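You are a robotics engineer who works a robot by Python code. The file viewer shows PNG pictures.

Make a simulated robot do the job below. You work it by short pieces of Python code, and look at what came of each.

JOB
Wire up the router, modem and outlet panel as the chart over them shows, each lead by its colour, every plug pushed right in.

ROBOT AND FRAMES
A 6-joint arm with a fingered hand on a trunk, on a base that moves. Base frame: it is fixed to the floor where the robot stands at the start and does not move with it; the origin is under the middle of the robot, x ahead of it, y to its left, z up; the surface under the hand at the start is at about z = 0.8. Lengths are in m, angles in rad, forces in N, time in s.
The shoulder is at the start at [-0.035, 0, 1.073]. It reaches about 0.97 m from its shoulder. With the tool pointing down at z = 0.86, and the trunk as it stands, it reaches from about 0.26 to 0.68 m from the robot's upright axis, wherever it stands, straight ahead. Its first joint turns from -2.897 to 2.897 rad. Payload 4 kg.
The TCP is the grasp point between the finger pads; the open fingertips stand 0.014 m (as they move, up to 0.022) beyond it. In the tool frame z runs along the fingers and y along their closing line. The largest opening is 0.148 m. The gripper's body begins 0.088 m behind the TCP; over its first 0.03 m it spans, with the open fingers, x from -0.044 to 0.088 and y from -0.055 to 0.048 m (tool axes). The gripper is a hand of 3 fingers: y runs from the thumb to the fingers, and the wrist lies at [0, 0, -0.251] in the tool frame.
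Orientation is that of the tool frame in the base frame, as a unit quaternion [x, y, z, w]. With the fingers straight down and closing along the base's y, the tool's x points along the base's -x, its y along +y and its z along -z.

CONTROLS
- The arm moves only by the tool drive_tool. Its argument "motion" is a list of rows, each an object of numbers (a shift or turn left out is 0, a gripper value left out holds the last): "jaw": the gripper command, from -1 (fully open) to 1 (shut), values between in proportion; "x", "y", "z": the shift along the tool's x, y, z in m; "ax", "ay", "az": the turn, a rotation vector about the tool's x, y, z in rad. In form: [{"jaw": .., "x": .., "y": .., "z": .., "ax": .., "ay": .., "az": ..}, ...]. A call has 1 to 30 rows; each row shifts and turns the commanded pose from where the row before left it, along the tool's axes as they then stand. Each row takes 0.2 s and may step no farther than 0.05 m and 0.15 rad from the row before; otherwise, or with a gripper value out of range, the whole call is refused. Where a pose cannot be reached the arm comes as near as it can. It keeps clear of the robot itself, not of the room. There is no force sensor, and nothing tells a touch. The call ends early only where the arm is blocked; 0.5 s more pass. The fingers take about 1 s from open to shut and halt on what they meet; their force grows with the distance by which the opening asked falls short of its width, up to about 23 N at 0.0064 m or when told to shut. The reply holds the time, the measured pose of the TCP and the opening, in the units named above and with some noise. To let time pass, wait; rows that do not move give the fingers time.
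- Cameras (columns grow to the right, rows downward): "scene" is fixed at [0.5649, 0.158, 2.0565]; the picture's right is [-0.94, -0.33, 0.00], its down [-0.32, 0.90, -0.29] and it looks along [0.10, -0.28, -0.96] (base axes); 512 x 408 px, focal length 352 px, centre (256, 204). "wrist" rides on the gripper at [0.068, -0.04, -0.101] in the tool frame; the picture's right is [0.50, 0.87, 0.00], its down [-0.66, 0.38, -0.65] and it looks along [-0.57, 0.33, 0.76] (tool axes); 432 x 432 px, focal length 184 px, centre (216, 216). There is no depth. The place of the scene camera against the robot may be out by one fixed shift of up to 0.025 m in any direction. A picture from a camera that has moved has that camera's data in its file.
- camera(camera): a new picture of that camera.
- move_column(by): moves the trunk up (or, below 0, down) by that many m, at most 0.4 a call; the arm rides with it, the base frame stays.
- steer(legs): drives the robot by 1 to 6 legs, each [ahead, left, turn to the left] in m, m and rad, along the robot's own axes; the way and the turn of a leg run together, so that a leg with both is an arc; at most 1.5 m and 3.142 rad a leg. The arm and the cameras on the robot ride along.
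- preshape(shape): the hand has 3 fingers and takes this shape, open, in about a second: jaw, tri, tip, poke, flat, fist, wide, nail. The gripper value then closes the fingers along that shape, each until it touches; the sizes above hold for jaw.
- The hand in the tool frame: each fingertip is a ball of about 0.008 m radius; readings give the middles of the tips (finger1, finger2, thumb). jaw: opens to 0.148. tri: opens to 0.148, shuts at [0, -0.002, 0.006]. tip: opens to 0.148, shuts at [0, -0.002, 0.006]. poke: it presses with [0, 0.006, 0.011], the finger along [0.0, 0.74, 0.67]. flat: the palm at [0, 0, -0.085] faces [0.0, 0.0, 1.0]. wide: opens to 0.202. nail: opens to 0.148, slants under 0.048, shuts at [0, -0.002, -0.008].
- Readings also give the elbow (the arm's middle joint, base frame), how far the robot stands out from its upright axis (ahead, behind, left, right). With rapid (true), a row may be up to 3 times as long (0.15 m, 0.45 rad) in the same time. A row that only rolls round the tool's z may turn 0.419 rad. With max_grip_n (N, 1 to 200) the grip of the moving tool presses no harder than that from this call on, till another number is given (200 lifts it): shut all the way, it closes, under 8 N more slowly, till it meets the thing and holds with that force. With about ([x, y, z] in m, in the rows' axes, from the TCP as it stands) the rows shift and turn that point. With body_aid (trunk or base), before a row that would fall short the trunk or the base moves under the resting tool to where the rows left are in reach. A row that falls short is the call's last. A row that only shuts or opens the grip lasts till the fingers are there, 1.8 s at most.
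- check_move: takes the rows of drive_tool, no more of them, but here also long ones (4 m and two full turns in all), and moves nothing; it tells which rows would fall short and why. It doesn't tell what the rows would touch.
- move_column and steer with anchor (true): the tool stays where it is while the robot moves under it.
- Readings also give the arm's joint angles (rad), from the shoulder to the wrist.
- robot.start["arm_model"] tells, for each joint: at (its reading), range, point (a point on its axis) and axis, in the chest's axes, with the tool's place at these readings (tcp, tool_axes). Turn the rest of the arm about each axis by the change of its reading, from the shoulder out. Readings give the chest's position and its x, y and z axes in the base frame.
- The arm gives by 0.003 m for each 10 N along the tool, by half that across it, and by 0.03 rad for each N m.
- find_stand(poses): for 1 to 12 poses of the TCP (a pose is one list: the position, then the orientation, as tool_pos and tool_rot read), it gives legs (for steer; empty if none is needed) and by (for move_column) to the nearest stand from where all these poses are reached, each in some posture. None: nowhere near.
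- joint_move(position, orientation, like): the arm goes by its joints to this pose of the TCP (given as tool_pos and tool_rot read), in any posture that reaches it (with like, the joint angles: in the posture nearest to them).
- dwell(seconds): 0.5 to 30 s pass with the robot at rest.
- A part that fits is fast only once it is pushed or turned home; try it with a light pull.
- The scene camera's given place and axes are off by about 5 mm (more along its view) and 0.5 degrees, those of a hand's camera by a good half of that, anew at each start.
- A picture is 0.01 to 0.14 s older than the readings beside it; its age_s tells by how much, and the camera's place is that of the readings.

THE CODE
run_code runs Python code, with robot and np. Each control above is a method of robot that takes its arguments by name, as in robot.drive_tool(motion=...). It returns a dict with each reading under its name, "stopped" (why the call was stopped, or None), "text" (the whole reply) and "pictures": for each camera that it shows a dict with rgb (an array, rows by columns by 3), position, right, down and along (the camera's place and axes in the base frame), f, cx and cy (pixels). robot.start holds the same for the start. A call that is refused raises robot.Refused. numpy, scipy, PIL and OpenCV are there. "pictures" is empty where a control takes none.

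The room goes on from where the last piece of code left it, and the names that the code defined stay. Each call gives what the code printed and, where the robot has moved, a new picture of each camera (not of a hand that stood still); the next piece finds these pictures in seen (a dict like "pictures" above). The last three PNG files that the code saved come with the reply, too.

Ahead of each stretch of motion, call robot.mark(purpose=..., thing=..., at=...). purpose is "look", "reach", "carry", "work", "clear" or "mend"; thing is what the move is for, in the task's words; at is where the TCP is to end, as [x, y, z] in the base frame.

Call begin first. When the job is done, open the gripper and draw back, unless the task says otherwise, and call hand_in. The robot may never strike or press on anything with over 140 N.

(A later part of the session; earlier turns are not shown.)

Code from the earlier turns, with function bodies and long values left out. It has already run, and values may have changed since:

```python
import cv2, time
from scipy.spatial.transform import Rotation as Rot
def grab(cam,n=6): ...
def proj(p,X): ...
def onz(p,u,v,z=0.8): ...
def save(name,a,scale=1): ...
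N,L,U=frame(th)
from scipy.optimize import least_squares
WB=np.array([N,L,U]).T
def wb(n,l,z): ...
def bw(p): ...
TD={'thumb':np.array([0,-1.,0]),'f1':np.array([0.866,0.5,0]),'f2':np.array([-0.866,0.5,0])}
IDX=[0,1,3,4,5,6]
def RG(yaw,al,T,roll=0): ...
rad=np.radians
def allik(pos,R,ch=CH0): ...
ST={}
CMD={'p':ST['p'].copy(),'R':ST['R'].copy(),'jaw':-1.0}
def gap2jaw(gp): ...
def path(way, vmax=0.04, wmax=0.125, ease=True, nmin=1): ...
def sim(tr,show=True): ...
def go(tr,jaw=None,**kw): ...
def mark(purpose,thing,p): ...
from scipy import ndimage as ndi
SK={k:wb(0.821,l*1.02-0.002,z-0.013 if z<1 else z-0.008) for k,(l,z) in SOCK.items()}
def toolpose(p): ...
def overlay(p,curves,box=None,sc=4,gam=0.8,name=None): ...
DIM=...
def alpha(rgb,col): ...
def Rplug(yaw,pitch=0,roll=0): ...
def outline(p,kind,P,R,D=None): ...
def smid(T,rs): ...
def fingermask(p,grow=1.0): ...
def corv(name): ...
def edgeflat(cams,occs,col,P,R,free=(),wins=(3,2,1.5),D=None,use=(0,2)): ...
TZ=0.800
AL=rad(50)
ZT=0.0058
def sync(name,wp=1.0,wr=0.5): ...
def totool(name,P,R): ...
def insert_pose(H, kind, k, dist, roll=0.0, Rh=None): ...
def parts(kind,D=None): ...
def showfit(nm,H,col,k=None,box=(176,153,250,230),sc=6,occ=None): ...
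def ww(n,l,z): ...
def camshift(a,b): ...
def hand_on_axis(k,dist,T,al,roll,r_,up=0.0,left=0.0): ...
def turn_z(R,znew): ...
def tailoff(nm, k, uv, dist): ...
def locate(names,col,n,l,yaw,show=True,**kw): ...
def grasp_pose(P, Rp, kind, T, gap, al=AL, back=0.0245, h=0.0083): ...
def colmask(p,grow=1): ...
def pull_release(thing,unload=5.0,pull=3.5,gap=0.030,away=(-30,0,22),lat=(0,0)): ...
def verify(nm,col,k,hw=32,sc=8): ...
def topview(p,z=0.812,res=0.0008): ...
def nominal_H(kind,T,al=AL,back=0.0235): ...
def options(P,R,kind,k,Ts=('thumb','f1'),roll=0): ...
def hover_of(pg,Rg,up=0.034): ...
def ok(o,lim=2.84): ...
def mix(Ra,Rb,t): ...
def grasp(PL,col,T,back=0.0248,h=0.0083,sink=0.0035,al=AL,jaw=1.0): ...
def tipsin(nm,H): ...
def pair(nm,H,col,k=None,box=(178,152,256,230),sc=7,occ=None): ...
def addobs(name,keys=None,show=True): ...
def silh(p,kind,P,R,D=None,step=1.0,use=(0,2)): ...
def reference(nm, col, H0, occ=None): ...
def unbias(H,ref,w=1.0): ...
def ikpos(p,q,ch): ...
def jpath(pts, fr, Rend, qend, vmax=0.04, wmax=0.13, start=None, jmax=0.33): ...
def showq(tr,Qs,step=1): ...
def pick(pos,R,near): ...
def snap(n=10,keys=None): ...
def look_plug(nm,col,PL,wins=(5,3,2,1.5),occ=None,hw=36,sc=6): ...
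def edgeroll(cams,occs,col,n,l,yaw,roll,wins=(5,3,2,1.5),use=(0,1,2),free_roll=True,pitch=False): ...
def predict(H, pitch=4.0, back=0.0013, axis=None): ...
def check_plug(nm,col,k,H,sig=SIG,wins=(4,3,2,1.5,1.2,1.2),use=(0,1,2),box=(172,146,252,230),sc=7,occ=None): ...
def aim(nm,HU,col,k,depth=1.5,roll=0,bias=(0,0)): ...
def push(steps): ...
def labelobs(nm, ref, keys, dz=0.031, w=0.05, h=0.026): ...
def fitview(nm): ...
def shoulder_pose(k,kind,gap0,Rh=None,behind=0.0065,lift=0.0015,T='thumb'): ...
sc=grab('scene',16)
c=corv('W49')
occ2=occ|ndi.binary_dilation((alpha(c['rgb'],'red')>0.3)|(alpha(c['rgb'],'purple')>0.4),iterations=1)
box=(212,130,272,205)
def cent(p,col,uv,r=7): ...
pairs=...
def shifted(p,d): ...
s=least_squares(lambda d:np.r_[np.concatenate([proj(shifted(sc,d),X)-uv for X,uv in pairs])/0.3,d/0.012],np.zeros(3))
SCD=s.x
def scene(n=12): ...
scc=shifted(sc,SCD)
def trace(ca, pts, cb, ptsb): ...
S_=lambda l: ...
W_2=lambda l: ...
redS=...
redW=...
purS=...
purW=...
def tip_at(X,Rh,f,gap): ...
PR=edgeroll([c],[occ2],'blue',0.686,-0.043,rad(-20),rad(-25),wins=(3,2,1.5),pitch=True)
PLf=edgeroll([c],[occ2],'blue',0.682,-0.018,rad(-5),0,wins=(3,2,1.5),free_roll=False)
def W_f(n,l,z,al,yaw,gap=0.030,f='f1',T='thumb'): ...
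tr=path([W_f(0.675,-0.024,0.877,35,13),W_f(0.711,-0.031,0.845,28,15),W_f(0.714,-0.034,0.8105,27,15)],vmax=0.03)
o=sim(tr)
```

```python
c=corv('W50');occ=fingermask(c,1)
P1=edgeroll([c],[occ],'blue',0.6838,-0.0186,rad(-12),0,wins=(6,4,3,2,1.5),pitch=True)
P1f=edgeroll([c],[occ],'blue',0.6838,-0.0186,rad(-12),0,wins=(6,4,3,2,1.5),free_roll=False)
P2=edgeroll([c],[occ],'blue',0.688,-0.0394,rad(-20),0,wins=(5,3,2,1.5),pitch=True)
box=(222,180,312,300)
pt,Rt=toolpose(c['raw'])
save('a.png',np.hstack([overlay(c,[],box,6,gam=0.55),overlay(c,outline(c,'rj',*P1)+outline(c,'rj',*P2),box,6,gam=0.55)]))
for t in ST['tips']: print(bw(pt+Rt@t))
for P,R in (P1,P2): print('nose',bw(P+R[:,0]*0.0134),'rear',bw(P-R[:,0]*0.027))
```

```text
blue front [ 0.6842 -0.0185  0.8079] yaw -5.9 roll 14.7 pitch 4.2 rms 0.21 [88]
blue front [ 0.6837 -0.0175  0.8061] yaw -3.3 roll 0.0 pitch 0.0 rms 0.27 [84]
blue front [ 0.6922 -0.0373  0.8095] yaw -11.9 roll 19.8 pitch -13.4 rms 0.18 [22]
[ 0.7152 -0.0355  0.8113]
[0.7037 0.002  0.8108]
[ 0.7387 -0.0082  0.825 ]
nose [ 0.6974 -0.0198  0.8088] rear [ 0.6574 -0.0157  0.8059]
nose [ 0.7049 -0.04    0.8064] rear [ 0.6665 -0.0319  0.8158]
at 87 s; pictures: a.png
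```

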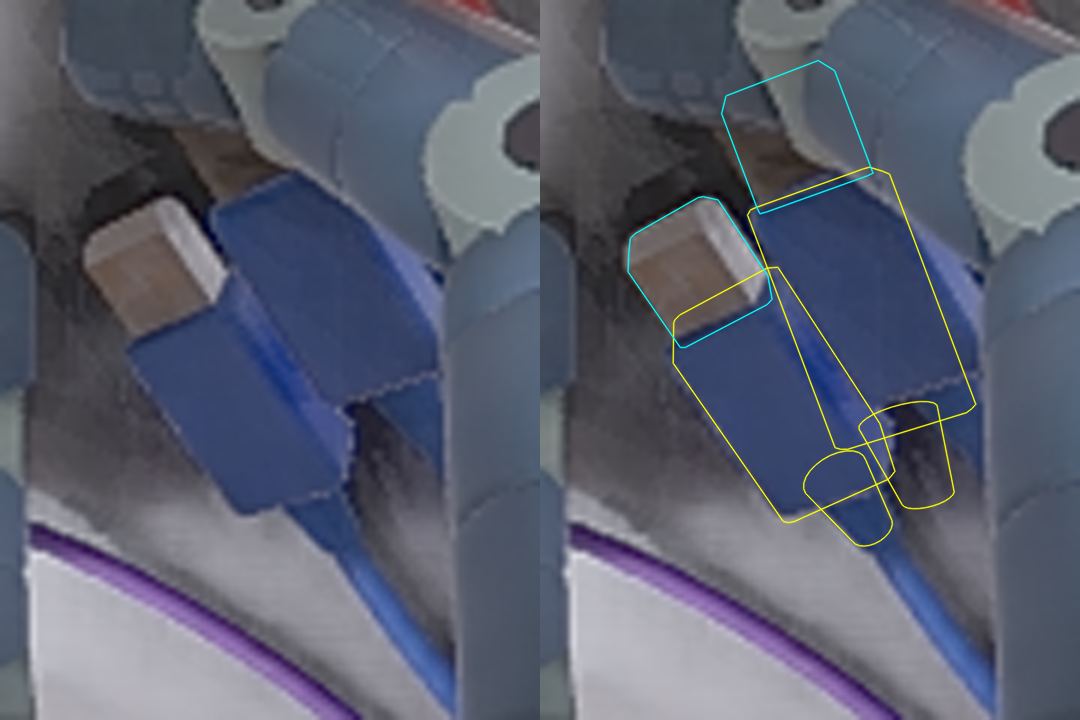

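```python
tr=[W_f(0.7115,-0.0285,0.8092,27,15),W_f(0.703,-0.0345,0.809,27,15),W_f(0.690,-0.034,0.809,28,15),W_f(0.675,-0.031,0.809,29,14),W_f(0.662,-0.029,0.809,32,13),W_f(0.658,-0.036,0.809,37,11),W_f(0.657,-0.040,0.809,43,9),W_f(0.658,-0.034,0.8095,48,7),W_f(0.659,-0.031,0.810,50,6)]
o=sim(tr)
if ok(o):
    mark("work","blue lead's plugs (part them)",tr[-1][0])
    go(tr)
    nm=snap(10);print(nm)
    save('a.png',overlay(corv(nm),[],(130,100,320,290),5,gam=0.7))
```

```text
[[ 0.18  0.67  1.65 -2.34 -0.31 -1.16  0.    0.71 -0.01  0.82  0.6  -0.04  1.04]
 [ 0.19  0.66  1.68 -2.28 -0.3  -1.23  0.    0.71 -0.01  0.82  0.6  -0.04  1.04]
 [ 0.2   0.63  1.75 -2.11 -0.28 -1.41  0.    0.69 -0.01  0.82  0.58 -0.04  1.04]
 [ 0.2   0.61  1.82 -1.88 -0.25 -1.62  0.    0.68 -0.01  0.82  0.56 -0.04  1.04]
 [ 0.21  0.58  1.91 -1.42 -0.26 -2.08  0.    0.66 -0.01  0.82  0.53 -0.04  1.03]
 [ 0.23  0.58  1.98 -0.97 -0.34 -2.52  0.    0.66 -0.02  0.82  0.51 -0.04  1.02]
 [ 0.24  0.59  2.05 -0.68 -0.48 -2.78  0.    0.66 -0.02  0.82  0.49 -0.05  1.  ]
 [ 0.23  0.61  2.1  -0.5  -0.61 -2.92  0.    0.66 -0.01  0.82  0.47 -0.04  0.99]
 [ 0.22  0.62  2.12 -0.44 -0.66 -2.97  0.    0.66 -0.01  0.82  0.47 -0.03  0.98]]
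t 89.0 at [ 0.6595 -0.0103  0.8224] err mm [-0.2672  0.7012 -0.0802] rot err deg [-0.07 -0.06 -0.03] gap 0.0293 q [ 0.216  0.62   2.117 -0.436 -0.66  -2.969]
W51 sockets []
W51
at 89 s; pictures: scene, wrist, a.png
```

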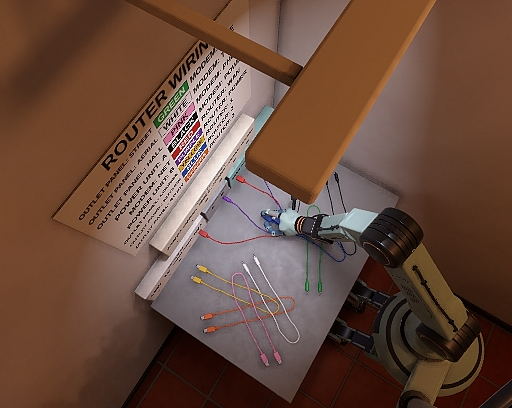

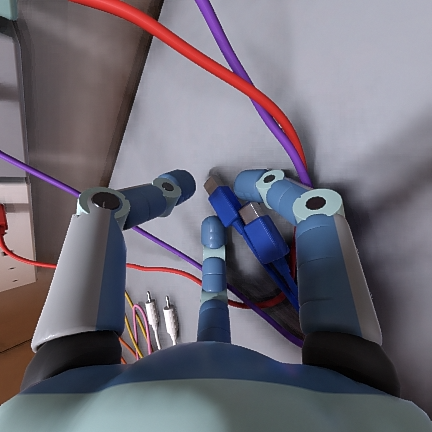

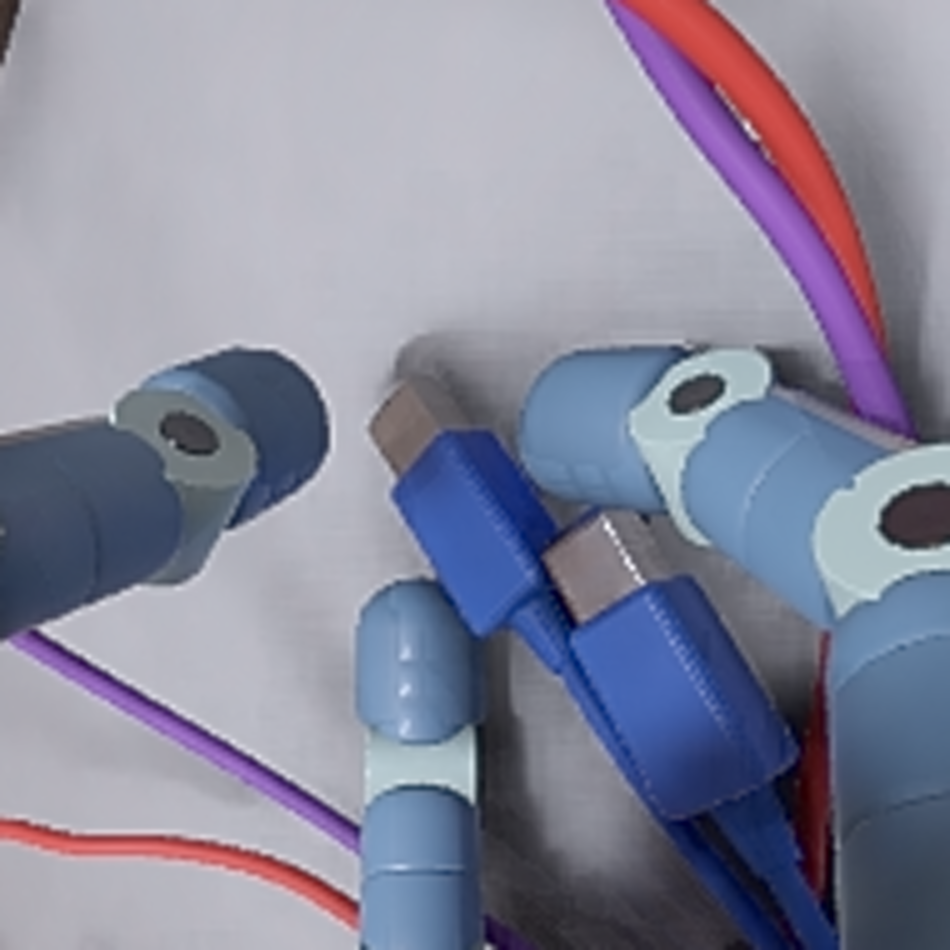

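```python
c=corv('W51');occ=fingermask(c,1)
pt,Rt=toolpose(c['raw'])
def pnp(c,pts,uvs,P,R):
    pts=np.array(pts);uvs=np.array(uvs)
    def un(x): return P+x[:3],Rot.from_rotvec(x[3:]).as_matrix()@R
    def f(x):
        P_,R_=un(x);return np.r_[((proj(c,P_+pts@R_.T)-uvs)/0.4).ravel(),x[:3]/0.05,x[3:]/1.0]
    s=least_squares(f,np.zeros(6));print('pnp rms',0.4*np.sqrt(np.mean(s.fun[:-6]**2)));return un(s.x)
def ypr(R):
    a=WB.T@R;return np.degrees([np.arctan2(a[1,0],a[0,0]),np.arcsin(a[2,0]),np.arctan2(a[2,1],a[2,2])]).round(1)
D=DIM['rj'];w,h,Lb=D['w']/2,D['h']/2,D['Lb'];Z=lambda l:[np.array(p)/5+[130,100] for p in l]
top=[(0,w,h),(0,-w,h),(-Lb,w,h),(-Lb,-w,h),(-Lb,-w,-h),(0,-w,-h)]
Pb=pnp(c,top,Z([(568,632),(650,582),(675,820),(765,785),(800,750),(692,575)]),wb(0.65,-0.035,0.84),Rplug(0))
Pa=pnp(c,[top[i] for i in (0,1,2,3,5)],Z([(390,490),(445,430),(482,638),(540,582),(492,430)]),wb(0.675,-0.012,0.806),Rplug(0))
for P,R in (Pa,Pb): print('front',bw(P),ypr(R),'nose',bw(P+R[:,0]*0.0134),'rear',bw(P-R[:,0]*0.027))
for t in ST['tips']: print(bw(pt+Rt@t))
box=(195,160,305,290)
save('a.png',np.hstack([overlay(c,[],box,6,gam=0.7),overlay(c,outline(c,'rj',*Pa)+outline(c,'rj',*Pb),box,6,gam=0.7)]))
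s2=scene(12);save('b.png',overlay(s2,[],(230,185,330,265),10))
```

```text
pnp rms 0.7088034172476889
pnp rms 0.448060043775721
front [ 0.6744 -0.0085  0.8029] [-2.   2.1 -1.4] nose [ 0.6878 -0.0089  0.8034] rear [ 0.6474 -0.0075  0.8019]
front [ 0.6374 -0.022   0.804 ] [-6.5  1.5 -0.4] nose [ 0.6507 -0.0235  0.8043] rear [ 0.6106 -0.0189  0.8033]
[ 0.6566 -0.0329  0.8081]
[0.6545 0.0072 0.8094]
[ 0.6784 -0.0105  0.8349]
at 89 s; pictures: a.png, b.png
```

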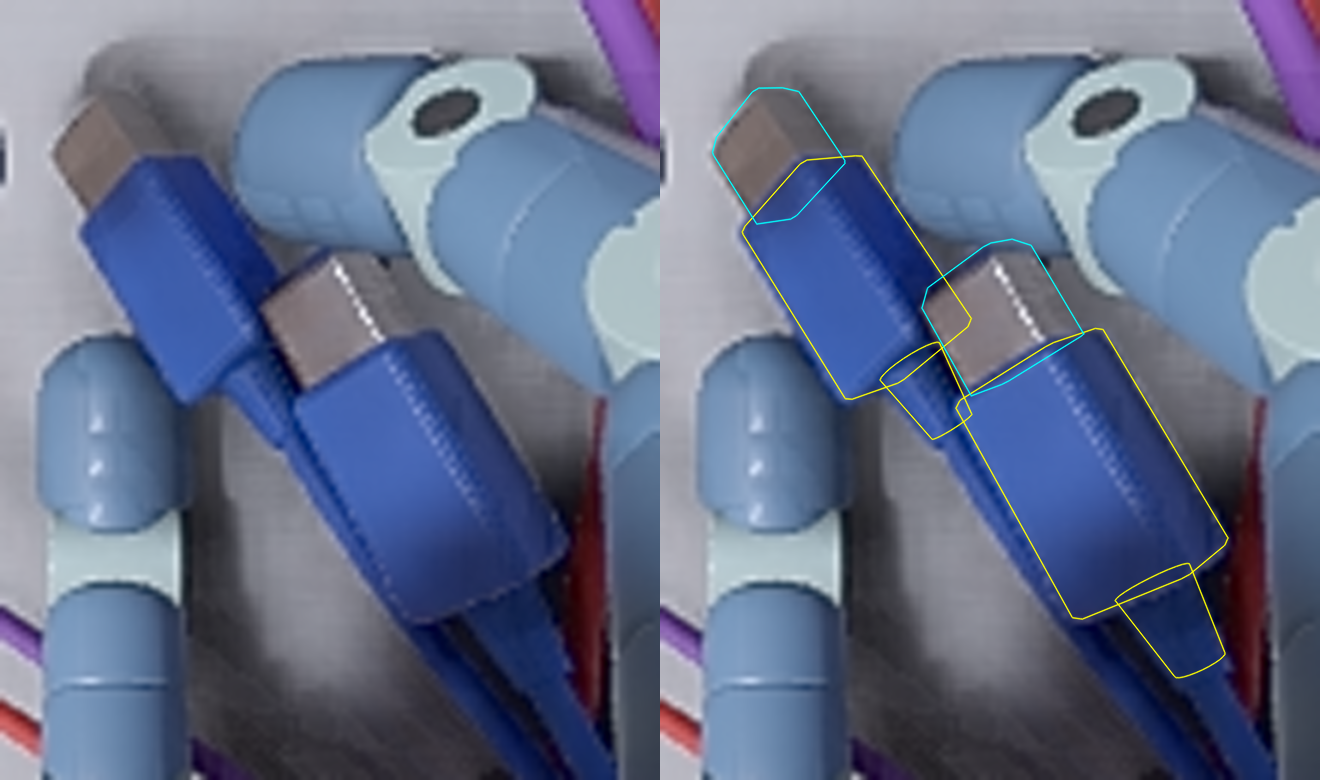

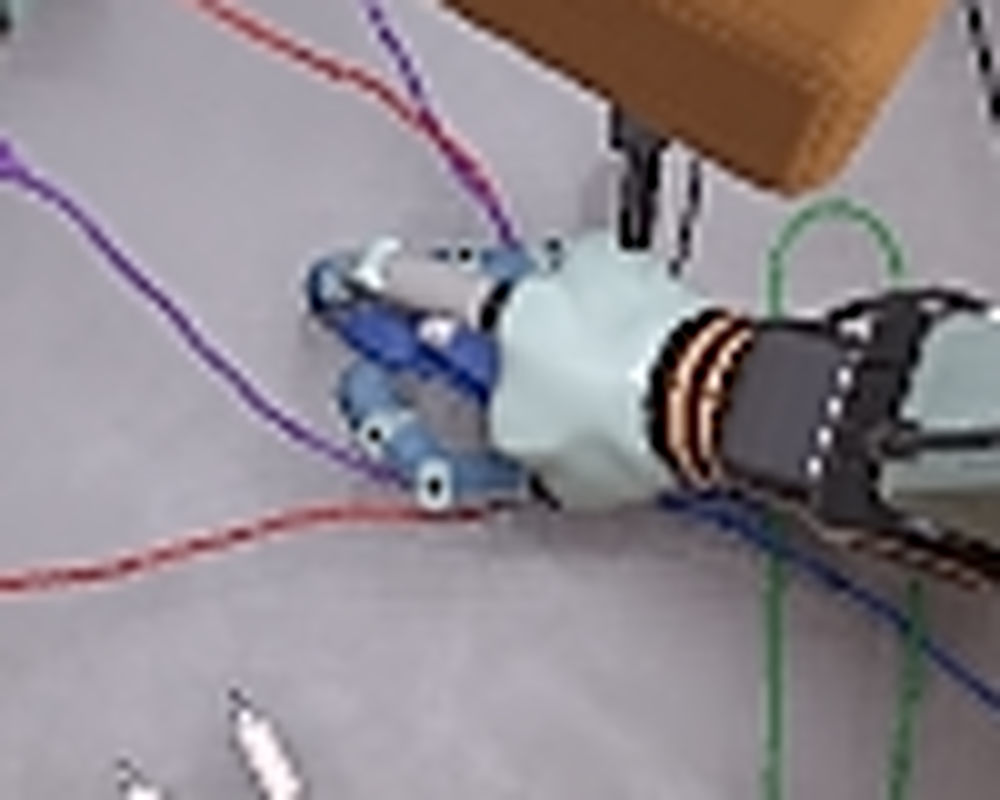

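```python
def plugmask(c,kind,P,R,grow=1):
    M=np.zeros((432,432),np.uint8)
    for v in parts(kind): cv2.fillConvexPoly(M,np.round(cv2.convexHull((proj(c,P+v@R.T)-.5).astype(np.float32))).astype(np.int32),1)
    return ndi.binary_dilation(M,iterations=grow)
Pa=edgeflat([c],[occ|plugmask(c,'rj',*Pb)],'blue',wb(0.674,-0.012,0.806),Rplug(rad(-2)),use=(0,1,2),wins=(4,3,2,1.5))[:2]
Pb=edgeflat([c],[occ],'blue',wb(0.637,-0.024,0.806),Rplug(rad(-6)),use=(0,1,2),wins=(4,3,2,1.5))[:2]
def gpose(P,R,hyaw,gap,al=AL,back=0.0248,h=0.0083,T='thumb'):
    Rh=RG(rad(hyaw),al,T);S=P-R[:,0]*back;S[2]=TZ+h
    return S-Rh@smid(T,(gap+0.0157)/2),Rh
pg,Rg=gpose(*Pa,6,0.030)
print(bw(pg))
tr=[(pg-N*0.004-L*0.001+U*0.0005,Rg),(pg-N*0.012+U*0.0005,Rg),(pg+U*0.0005,Rg)]
o=sim(tr)
if ok(o,2.84):
    mark("reach","blue lead's plug",pg)
    go(tr)
    nm=snap(10);print(nm)
    save('a.png',overlay(corv(nm),[],(130,100,320,290),5,gam=0.7))
```

```text
blue front [ 0.6729 -0.0102  0.8062] yaw -0.7 table 0.8 {} rms px 0.28 [126]
blue front [ 0.6374 -0.0231  0.8062] yaw -6.4 table 0.8 {} rms px 0.23 [104]
[ 0.651  -0.0096  0.8208]
[[ 0.22  0.61  2.16 -0.43 -0.69 -2.98  0.    0.65 -0.01  0.82  0.46 -0.03  0.98]
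 [ 0.23  0.6   2.18 -0.42 -0.71 -3.    0.    0.64 -0.01  0.82  0.45 -0.03  0.98]
 [ 0.22  0.61  2.15 -0.43 -0.68 -2.98  0.    0.65 -0.01  0.82  0.46 -0.03  0.98]]
NOT OK
[[ 0.22  0.61  2.16 -0.43 -0.69 -2.98  0.    0.65 -0.01  0.82  0.46 -0.03  0.98]
 [ 0.23  0.6   2.18 -0.42 -0.71 -3.    0.    0.64 -0.01  0.82  0.45 -0.03  0.98]
 [ 0.22  0.61  2.15 -0.43 -0.68 -2.98  0.    0.65 -0.01  0.82  0.46 -0.03  0.98]]
at 89 s; pictures: none, as the robot has not moved
```

```python
print([j['range'] for j in robot.start['arm_model']['joints']] if 'joints' in robot.start['arm_model'] else robot.start['arm_model'])
p1,R1=gpose(*Pa,7,0.030,al=rad(47));pg,Rg=gpose(*Pa,6,0.030,al=rad(48.5))
tr=[(p1-N*0.004-L*0.001+U*0.0005,R1),(p1-N*0.012+U*0.0005,R1),(pg+U*0.0005,Rg)]
o=sim(tr)
if ok(o,2.84):
    mark("reach","blue lead's plug",pg)
    go(tr)
    nm=snap(10);print(nm)
    save('a.png',overlay(corv(nm),[],(130,100,320,290),5,gam=0.7))
```

```text
{'at': [0.33057, -0.15202, 0.0, 1.42401, 0.05533, 1.70868, -1.88932], 'range': [[-2.86234, 2.86234], [-1.46608, 2.05949], [0.0, 0.0], [0.03491, 2.56563], [-2.86234, 2.86234], [-2.00713, 2.00713], [-3.00197, 3.00197]], 'point': [[0.03, 0.0, -0.1675], [0.03, 0.0, 0.0], [0.0139, 0.0055, 0.111], [0.0119, 0.0062, 0.3758], [0.1013, -0.0245, 0.4447], [0.3137, -0.0974, 0.5139], [0.3255, -0.0974, 0.4449]], 'axis': [[0.0, 0.0, -1.0], [0.3246, 0.9459, 0.0], [0.0, 0.0, 0.0], [0.3246, 0.9459, 0.0], [0.9039, -0.3102, 0.2944], [0.3087, 0.9497, 0.0529], [0.1689, 0.0, -0.9856]], 'slides': [False, False, False, False, False, False, False], 'tcp': [0.3561, -0.0974, 0.2668], 'tool_axes': [[-0.9856, -0.0001, -0.1689], [-0.0001, 1.0, 0.0], [0.1689, 0.0, -0.9856]]}
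[[ 0.22  0.59  2.13 -0.49 -0.61 -2.93  0.    0.65 -0.01  0.82  0.47 -0.03  0.99]
 [ 0.23  0.59  2.16 -0.48 -0.62 -2.95  0.    0.64 -0.01  0.82  0.46 -0.03  0.99]
 [ 0.22  0.61  2.13 -0.44 -0.64 -2.96  0.    0.65 -0.01  0.82  0.46 -0.03  0.99]]
t 90.1 at [ 0.6518 -0.0079  0.8209] err mm [ 0.4888  1.6706 -0.3   ] rot err deg [0.06 0.17 0.  ] gap 0.0286 q [ 0.211  0.604  2.135 -0.433 -0.637 -2.967]
W52 sockets []
W52
at 90 s; pictures: scene, wrist, a.png
```

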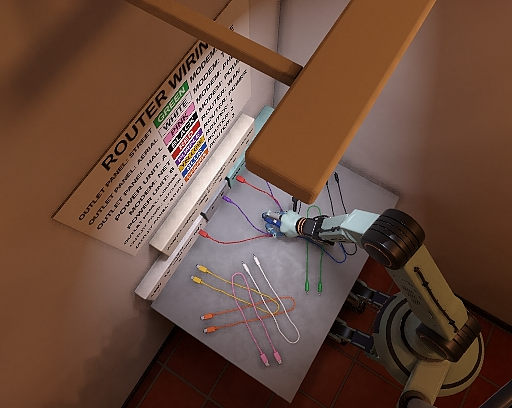

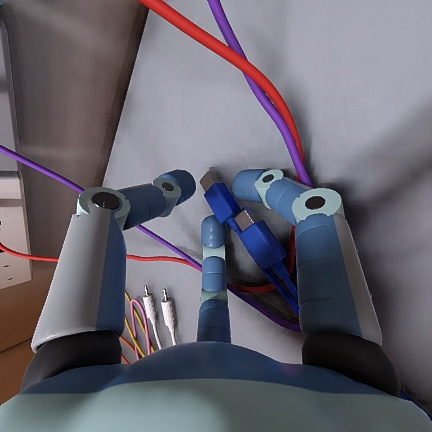

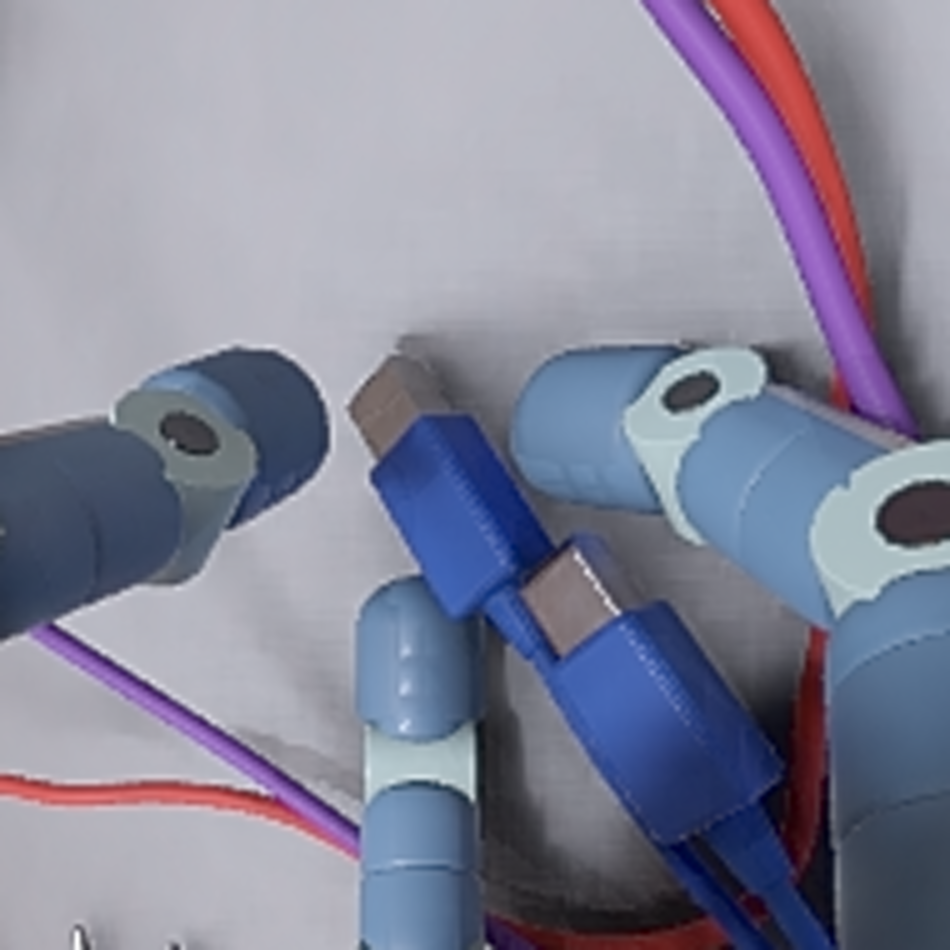

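```python
c=corv('W52');occ=fingermask(c,1);pt,Rt=toolpose(c['raw'])
Pb=edgeflat([c],[occ],'blue',wb(0.628,-0.020,0.806),Rplug(rad(-3)),use=(0,1,2),wins=(5,4,3,2,1.5))[:2]
Pa=edgeflat([c],[occ|plugmask(c,'rj',*Pb)],'blue',wb(0.670,-0.008,0.806),Rplug(rad(0)),use=(0,1,2),wins=(5,4,3,2,1.5))[:2]
for P,R in (Pa,Pb): print('nose',bw(P+R[:,0]*0.0134),'rear',bw(P-R[:,0]*0.027))
for t in ST['tips']: print(t,bw(pt+Rt@t))
box=(195,160,305,290)
save('a.png',np.hstack([overlay(c,[],box,6,gam=0.7),overlay(c,outline(c,'rj',*Pa)+outline(c,'rj',*Pb),box,6,gam=0.7)]))
```

```text
blue front [ 0.6272 -0.0144  0.8062] yaw -1.6 table 0.8 {} rms px 0.3 [162]
blue front [ 0.6675 -0.0064  0.8062] yaw -3.3 table 0.8 {} rms px 0.28 [130]
nose [ 0.6809 -0.0072  0.8062] rear [ 0.6406 -0.0049  0.8062]
nose [ 0.6406 -0.0148  0.8062] rear [ 0.6002 -0.0136  0.8062]
[0.0199 0.0124 0.0065] [ 0.6492 -0.0285  0.806 ]
[-0.0199  0.0109  0.0064] [0.646  0.0112 0.8072]
[ 0.0003 -0.0227  0.0067] [ 0.6706 -0.0066  0.832 ]
at 90 s; pictures: a.png
```

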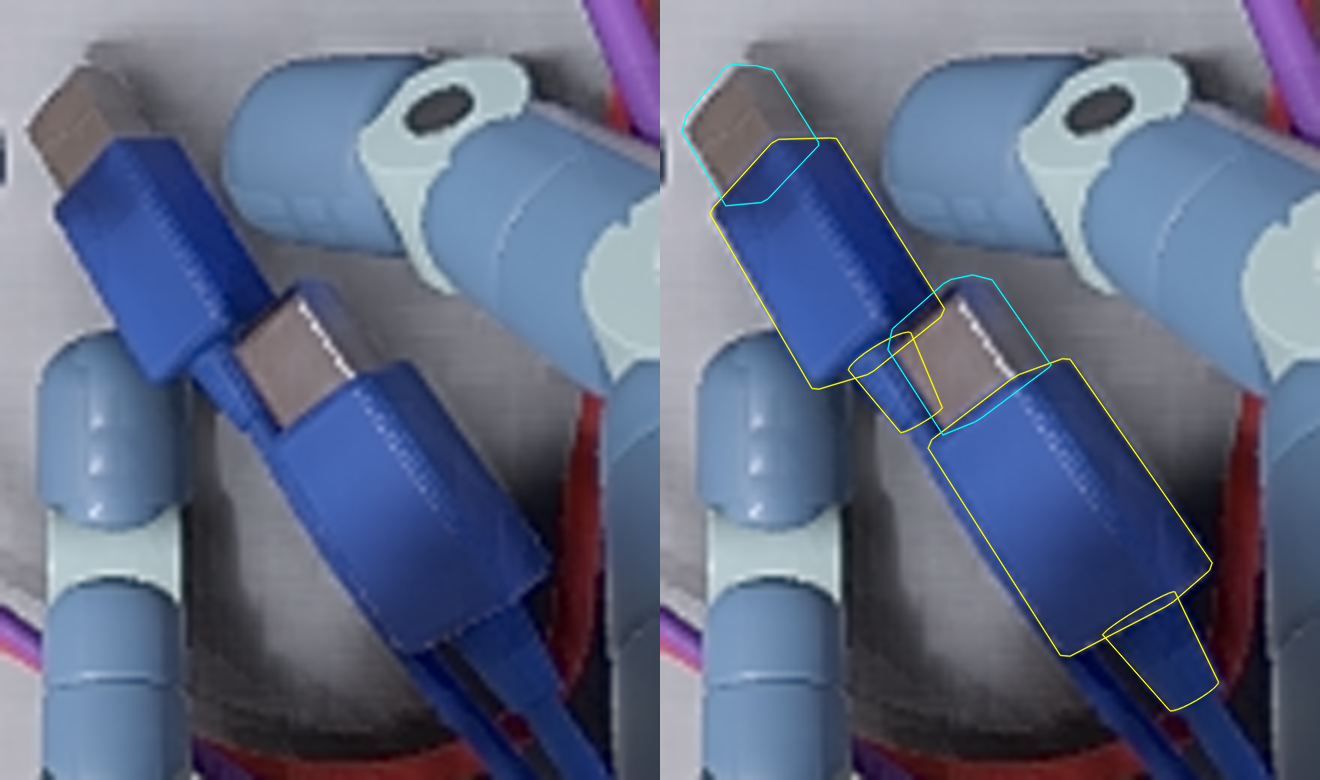

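```python
p1,R1=gpose(*Pa,6,0.021,al=rad(48.5),back=0.0165,h=0.0085)
Pn=Pa[0]+N*0.021+L*0.003;Rn=Rplug(rad(4))
p2,R2=gpose(Pn,Rn,12.5,0.021,al=rad(48.5),back=0.0165,h=0.009)
p3,R3=gpose(Pn,Rn,7,0.028,al=rad(49.5),back=0.0248,h=0.0088)
tr=[(p1,R1),(p1,R1),(0.5*(p1+p2),mix(R1,R2,0.5)),(p2,R2),(p2,R2),(p3,R3)]
o=sim(tr)
if ok(o):
    mark("work","blue lead's plug (slide it clear of its twin)",p2)
    go(tr,jaw=[gap2jaw(0.026),gap2jaw(0.016),None,None,gap2jaw(0.028),None])
    nm=snap(10);print(nm)
    save('a.png',overlay(corv(nm),[],(130,100,320,290),5,gam=0.7))
```

```text
[[ 0.21  0.61  2.13 -0.43 -0.64 -2.97  0.    0.65 -0.01  0.82  0.47 -0.02  0.99]
 [ 0.21  0.61  2.13 -0.43 -0.64 -2.97  0.    0.65 -0.01  0.82  0.47 -0.02  0.99]
 [ 0.22  0.62  2.09 -0.54 -0.62 -2.92  0.    0.66 -0.    0.82  0.48 -0.03  0.99]
 [ 0.24  0.64  2.04 -0.66 -0.61 -2.85  0.    0.67 -0.    0.82  0.49 -0.04  0.99]
 [ 0.24  0.64  2.04 -0.66 -0.61 -2.85  0.    0.67 -0.    0.82  0.49 -0.04  0.99]
 [ 0.21  0.63  2.09 -0.46 -0.64 -2.95  0.    0.67 -0.    0.82  0.48 -0.03  0.98]]
t 92.8 at [ 0.6659 -0.0031  0.8211] err mm [-0.5355  1.7274  0.2258] rot err deg [-0.09  0.09  0.24] gap 0.0287 q [ 0.204  0.627  2.093 -0.459 -0.637 -2.955]
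W53 sockets []
W53
at 93 s; pictures: scene, wrist, a.png
```

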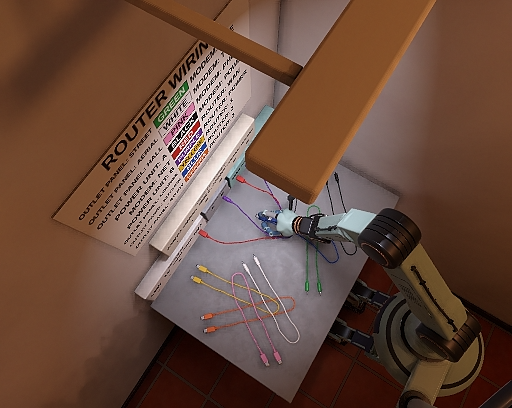

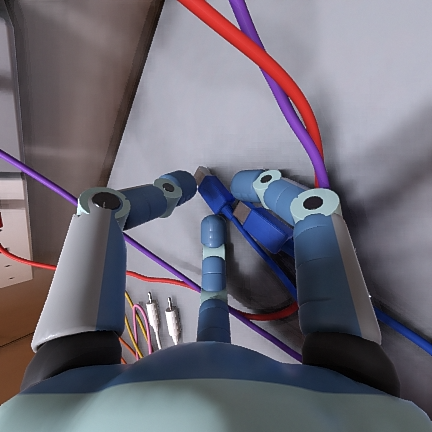

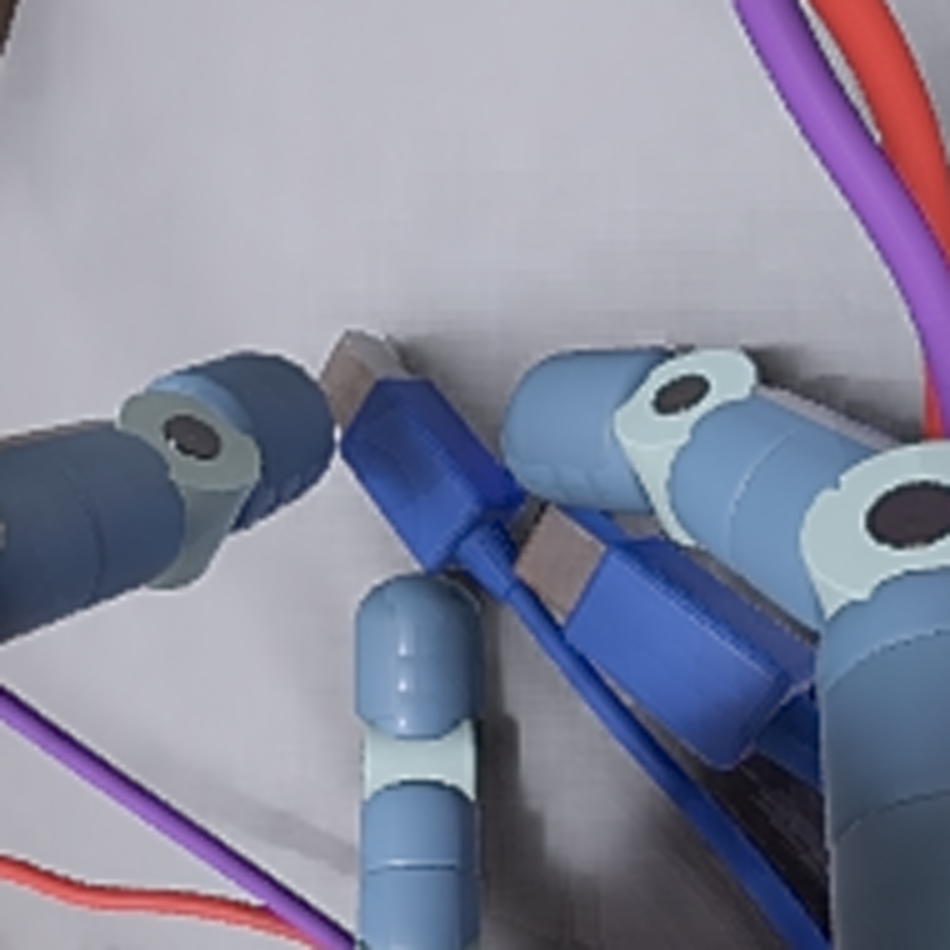

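```python
c=corv('W53');occ=fingermask(c,1);pt,Rt=toolpose(c['raw'])
Pb=pnp(c,[top[i] for i in (0,1,2,3)]+[(0.0134,0.0052,0.003),(0.0134,-0.0052,0.003)],Z([(563,630),(612,548),(728,770),(788,682),(515,568),(550,503)]),wb(0.645,-0.02,0.806),Rplug(0.4))
print(bw(Pb[0]),ypr(Pb[1]))
Pb=edgeroll([c],[occ],'blue',*bw(Pb[0])[:2],rad(ypr(Pb[1])[0]),0,pitch=True)
Pa=edgeflat([c],[occ|plugmask(c,'rj',*Pb)],'blue',wb(0.6885,-0.003,0.806),Rplug(rad(3)),use=(0,1,2),wins=(5,4,3,2,1.5))[:2]
for P,R in (Pa,Pb): print('nose',bw(P+R[:,0]*0.0134),'rear',bw(P-R[:,0]*0.027))
for t in ST['tips']: print(t,bw(pt+Rt@t))
box=(190,155,305,270)
save('a.png',np.hstack([overlay(c,[],box,6,gam=0.7),overlay(c,outline(c,'rj',*Pa)+outline(c,'rj',*Pb),box,6,gam=0.7)]))
s2=scene(12);save('b.png',overlay(s2,[],(230,175,360,275),8))
```

```text
pnp rms 0.6386083836697973
[ 0.6492 -0.0135  0.8025] [19.5  0.1 -3. ]
blue front [ 0.6476 -0.0171  0.8092] yaw 24.0 roll 8.4 pitch -10.8 rms 0.2 [80]
blue front [0.6934 0.0018 0.8062] yaw 6.1 table 0.8 {} rms px 0.28 [120]
nose [0.7068 0.0032 0.8062] rear [ 0.6666 -0.0011  0.8062]
nose [ 0.6596 -0.0118  0.8067] rear [ 0.6234 -0.0279  0.8143]
[0.0195 0.0114 0.0058] [ 0.6661 -0.0241  0.8085]
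[-0.0199  0.0109  0.0064] [0.6619 0.0151 0.8084]
[ 0.0002 -0.0216  0.0058] [ 0.685  -0.0022  0.8335]
at 93 s; pictures: a.png, b.png
```

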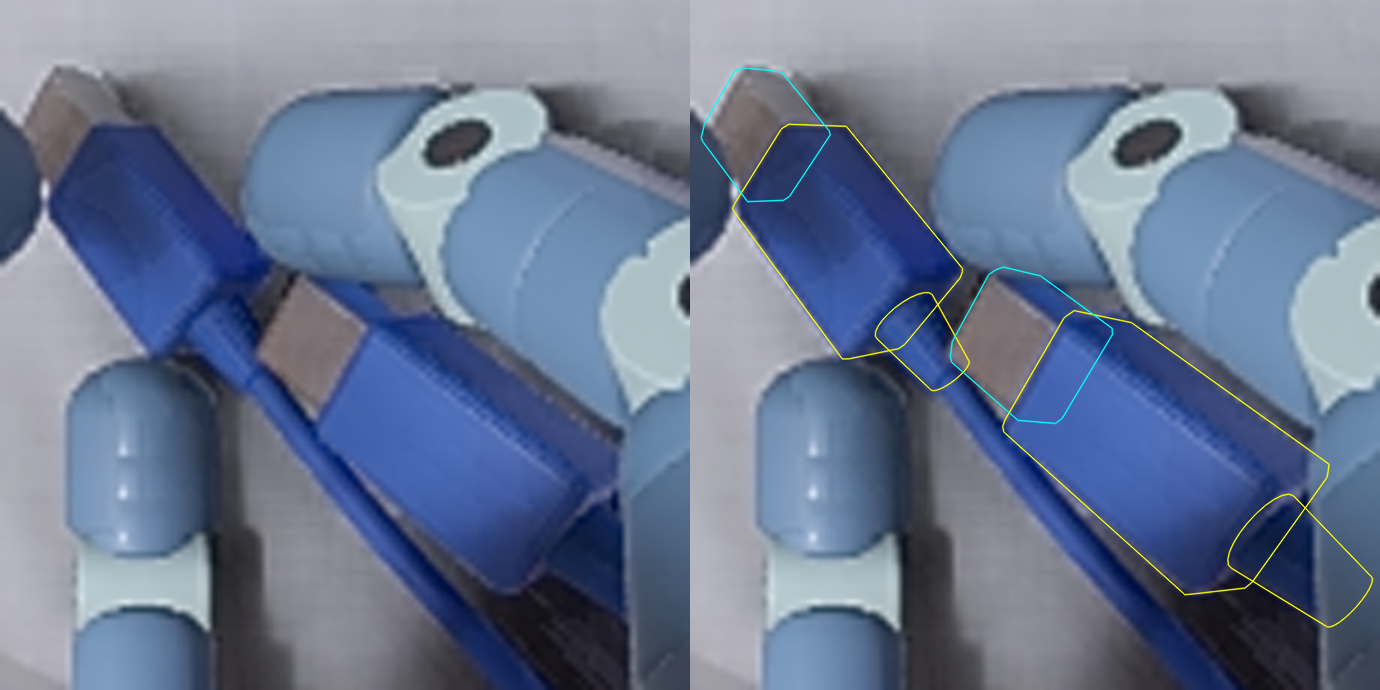

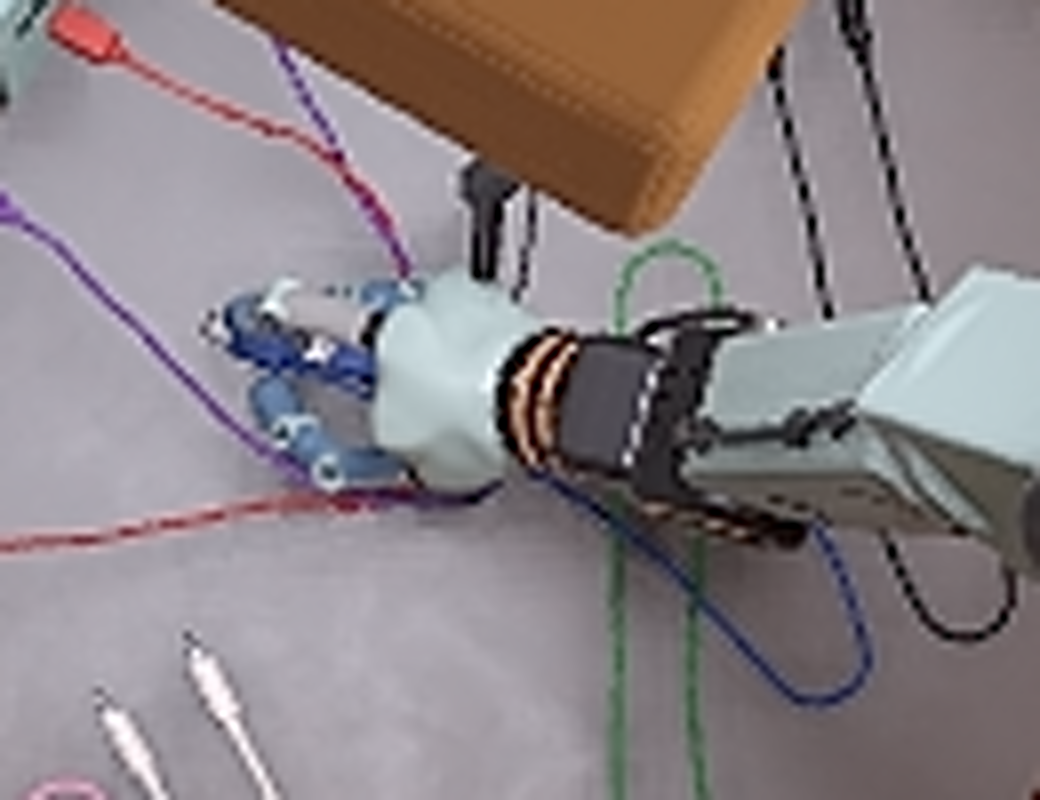

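```python
sync('W53',1.0,0.5)
pg,Rg=gpose(*Pa,6.5,0.028,al=rad(50),back=0.0245,h=0.0083)
tr=[(pg,Rg),(pg-U*0.0028,Rg),(pg-U*0.0028,Rg)]
o=sim(tr)
if ok(o):
    mark("reach","blue lead's plug",pg)
    go(tr,jaw=[None,1.0,1.0]);print(ST['tips'])
    nm=snap(10);print(nm)
    H0=totool(nm,*Pa)
    c=corv(nm)
    save('a.png',np.hstack([overlay(c,[],(170,140,290,260),6,gam=0.7),overlay(c,outline(c,'rj',*Pa),(170,140,290,260),6,gam=0.7)]))
```

```text
sync mm [ 0.2495  0.46   -0.0003] deg [-0.07  0.15  0.26]
[[ 0.19  0.63  2.08 -0.43 -0.64 -2.96  0.    0.67 -0.    0.82  0.48 -0.02  0.98]
 [ 0.19  0.64  2.08 -0.42 -0.65 -2.97  0.    0.67 -0.    0.82  0.48 -0.02  0.98]
 [ 0.19  0.64  2.08 -0.42 -0.65 -2.97  0.    0.67 -0.    0.82  0.48 -0.02  0.98]]
t 93.9 at [0.6723 0.0006 0.8173] err mm [ 0.695   1.1479 -0.2972] rot err deg [0.18 0.1  0.23] gap 0.013 q [ 0.194  0.642  2.077 -0.435 -0.642 -2.96 ]
[[ 0.0152  0.0066  0.0055]
 [-0.0162  0.0072  0.0046]
 [ 0.0001 -0.0105  0.0058]]
W54 sockets []
W54
at 94 s; pictures: scene, wrist, a.png
```

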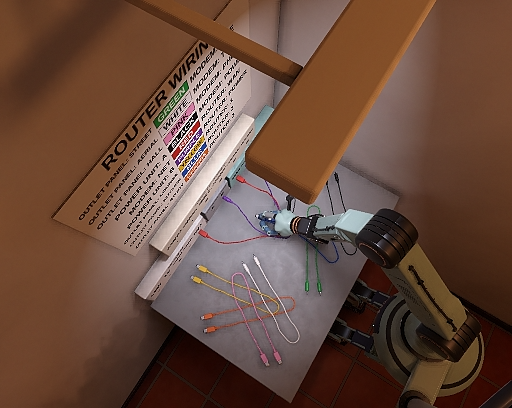

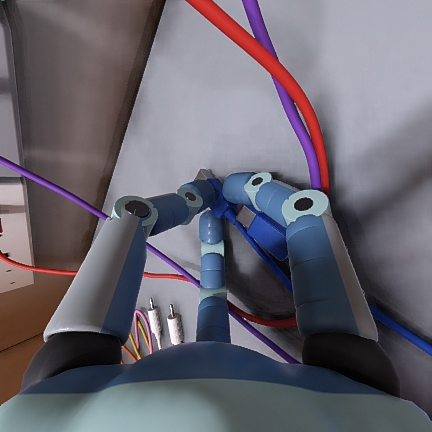

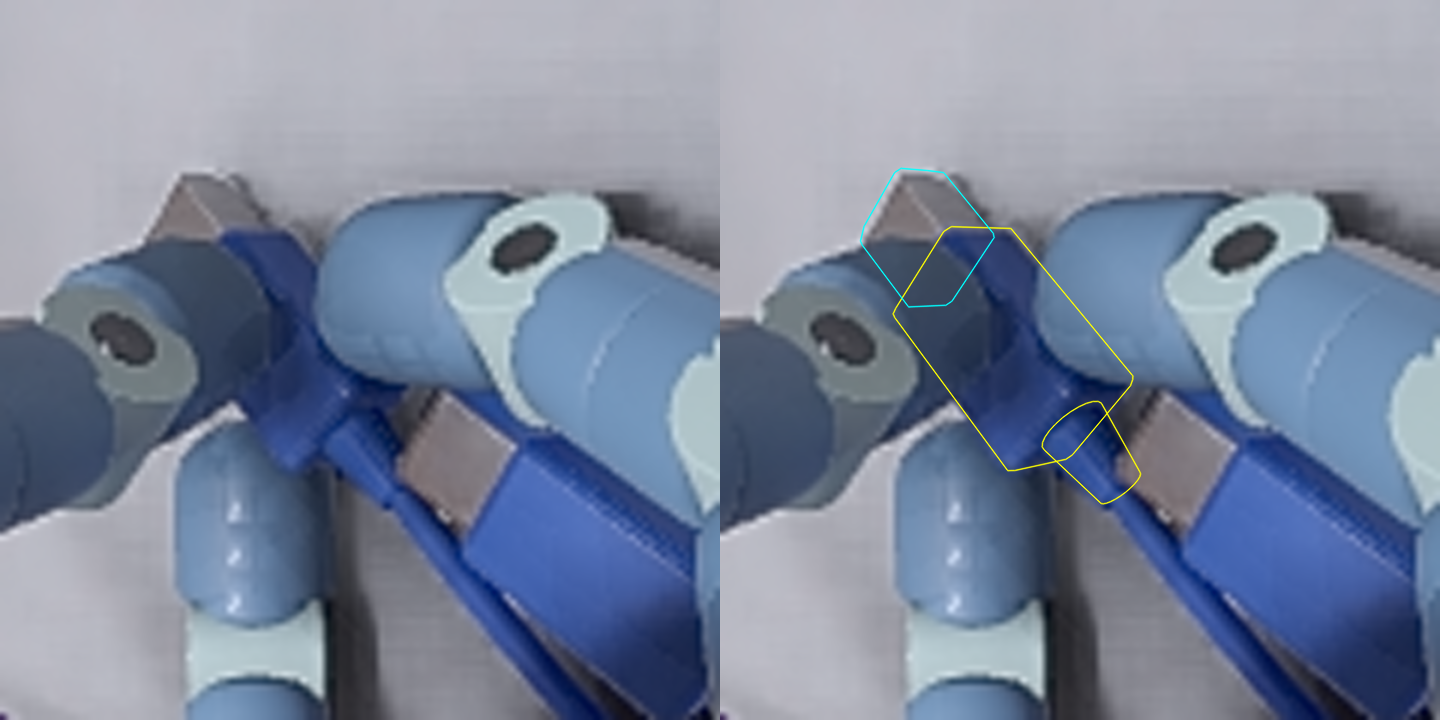

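```python
_colmask=colmask
def colmask(p,grow=1):
    a=ndi.gaussian_filter(p['rgb'],(0.6,0.6,0));R_,G_,B_=a[...,0],a[...,1],a[...,2]
    M=((B_-R_)>12)&((G_-R_)>4)&((B_-G_)>8)&((B_-G_)<0.31*B_)
    M=ndi.binary_opening(M,iterations=1)
    return ndi.binary_dilation(M,iterations=grow)
c=corv('W54');occ=colmask(c,1)|plugmask(c,'rj',*Pb,grow=0+1)
REF=reference('W54','blue',H0,occ)
im=overlay(c,[],(170,140,290,260),6,gam=0.7);m=np.kron(occ[140:260,170:290],np.ones((6,6)))>0;im[m]=im[m]//2
save('a.png',np.hstack([im,showfit('W54',REF['flat'],'blue',None,(170,140,290,260),6,occ)]))
H=predict(REF['flat'])
pi_,Ri=insert_pose(H,'rj','2',0.014)
print(bw(pi_))
R0=CMD['R'];p0=CMD['p']
way=[(p0+U*0.03,RG(rad(9),rad(48),'thumb')),(wb(0.685,-0.012,0.93),RG(rad(7),rad(49),'thumb')),(wb(0.705,-0.10,0.968),RG(rad(2),AL,'thumb')),(wb(0.735,-0.195,0.952),Ri),(pi_,Ri)]
tr=path(way,vmax=0.04);o=sim(tr);print(ok(o))
```

```text
blue front [0.6928 0.002  0.8062] yaw 6.3 table 0.8 {} rms px 0.28 [88]
in hand: shift mm [0.64 0.05 0.05] roll,pitchdown,yaw deg [-0.2  2.7  1.4] n 83 rms px 0.22
[ 0.7693 -0.2195  0.9359]
[[ 0.2   0.58  2.08 -0.53 -0.58 -2.89  0.    0.67 -0.    0.84  0.49 -0.03  1.  ]
 [ 0.21  0.49  2.08 -0.63 -0.49 -2.78  0.    0.67 -0.    0.88  0.49 -0.03  1.04]
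 [ 0.22  0.41  2.06 -0.73 -0.42 -2.66  0.    0.68 -0.01  0.92  0.5  -0.03  1.08]
 [ 0.24  0.37  2.04 -0.82 -0.39 -2.55  0.    0.69 -0.02  0.94  0.5  -0.04  1.1 ]
 [ 0.3   0.36  1.99 -0.99 -0.37 -2.39  0.    0.69 -0.06  0.96  0.5  -0.07  1.12]
 [ 0.36  0.38  1.92 -1.14 -0.38 -2.25  0.    0.7  -0.1   0.97  0.51 -0.1   1.13]
 [ 0.43  0.43  1.85 -1.19 -0.42 -2.22  0.    0.71 -0.13  0.97  0.52 -0.14  1.12]
 [ 0.49  0.5   1.77 -1.23 -0.47 -2.2   0.    0.73 -0.17  0.96  0.53 -0.17  1.11]
 [ 0.52  0.57  1.68 -1.27 -0.5  -2.17  0.    0.74 -0.2   0.95  0.54 -0.2   1.1 ]
 [ 0.53  0.64  1.58 -1.34 -0.49 -2.1   0.    0.76 -0.21  0.94  0.56 -0.22  1.09]
 [ 0.53  0.67  1.53 -1.37 -0.49 -2.06  0.    0.77 -0.22  0.94  0.57 -0.22  1.08]]
True
at 94 s; pictures: a.png
```

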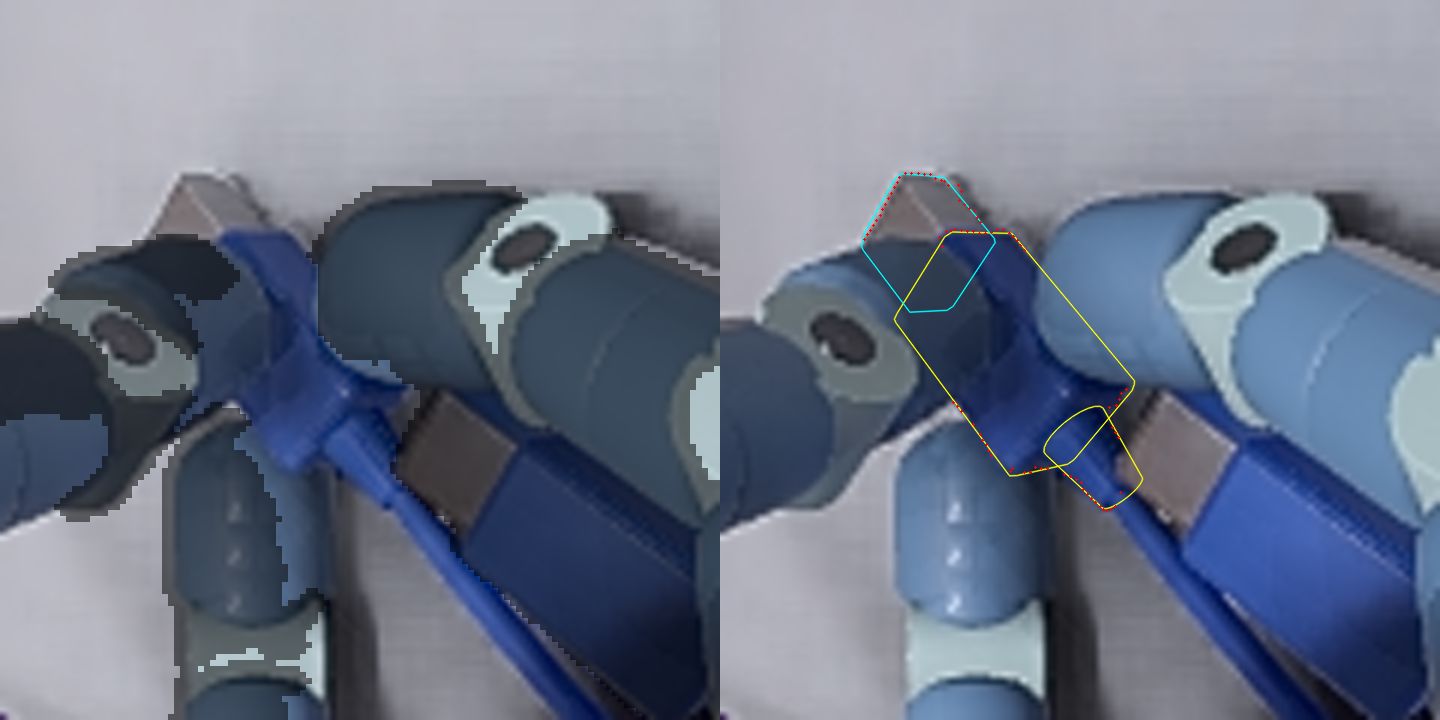

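```python
mark("carry","blue lead's plug to router socket 2",pi_)
go(tr);print(ST['tips'])
nm=snap(12);print(nm)
c=corv(nm)
save('b.png',overlay(c,[],(130,100,320,290),5,gam=0.7))
```

```text
t 96.9 at [ 0.7675 -0.2188  0.9361] err mm [-1.7745  0.743   0.2038] rot err deg [ 0.12 -0.11 -0.36] gap 0.0074 q [ 0.525  0.67   1.534 -1.358 -0.485 -2.066]
[[ 0.0115  0.0068  0.0044]
 [-0.0132  0.0063  0.0053]
 [-0.0002 -0.0016  0.0026]]
W55 sockets ['2', '3']
W55
at 98 s; pictures: scene, wrist, b.png
```

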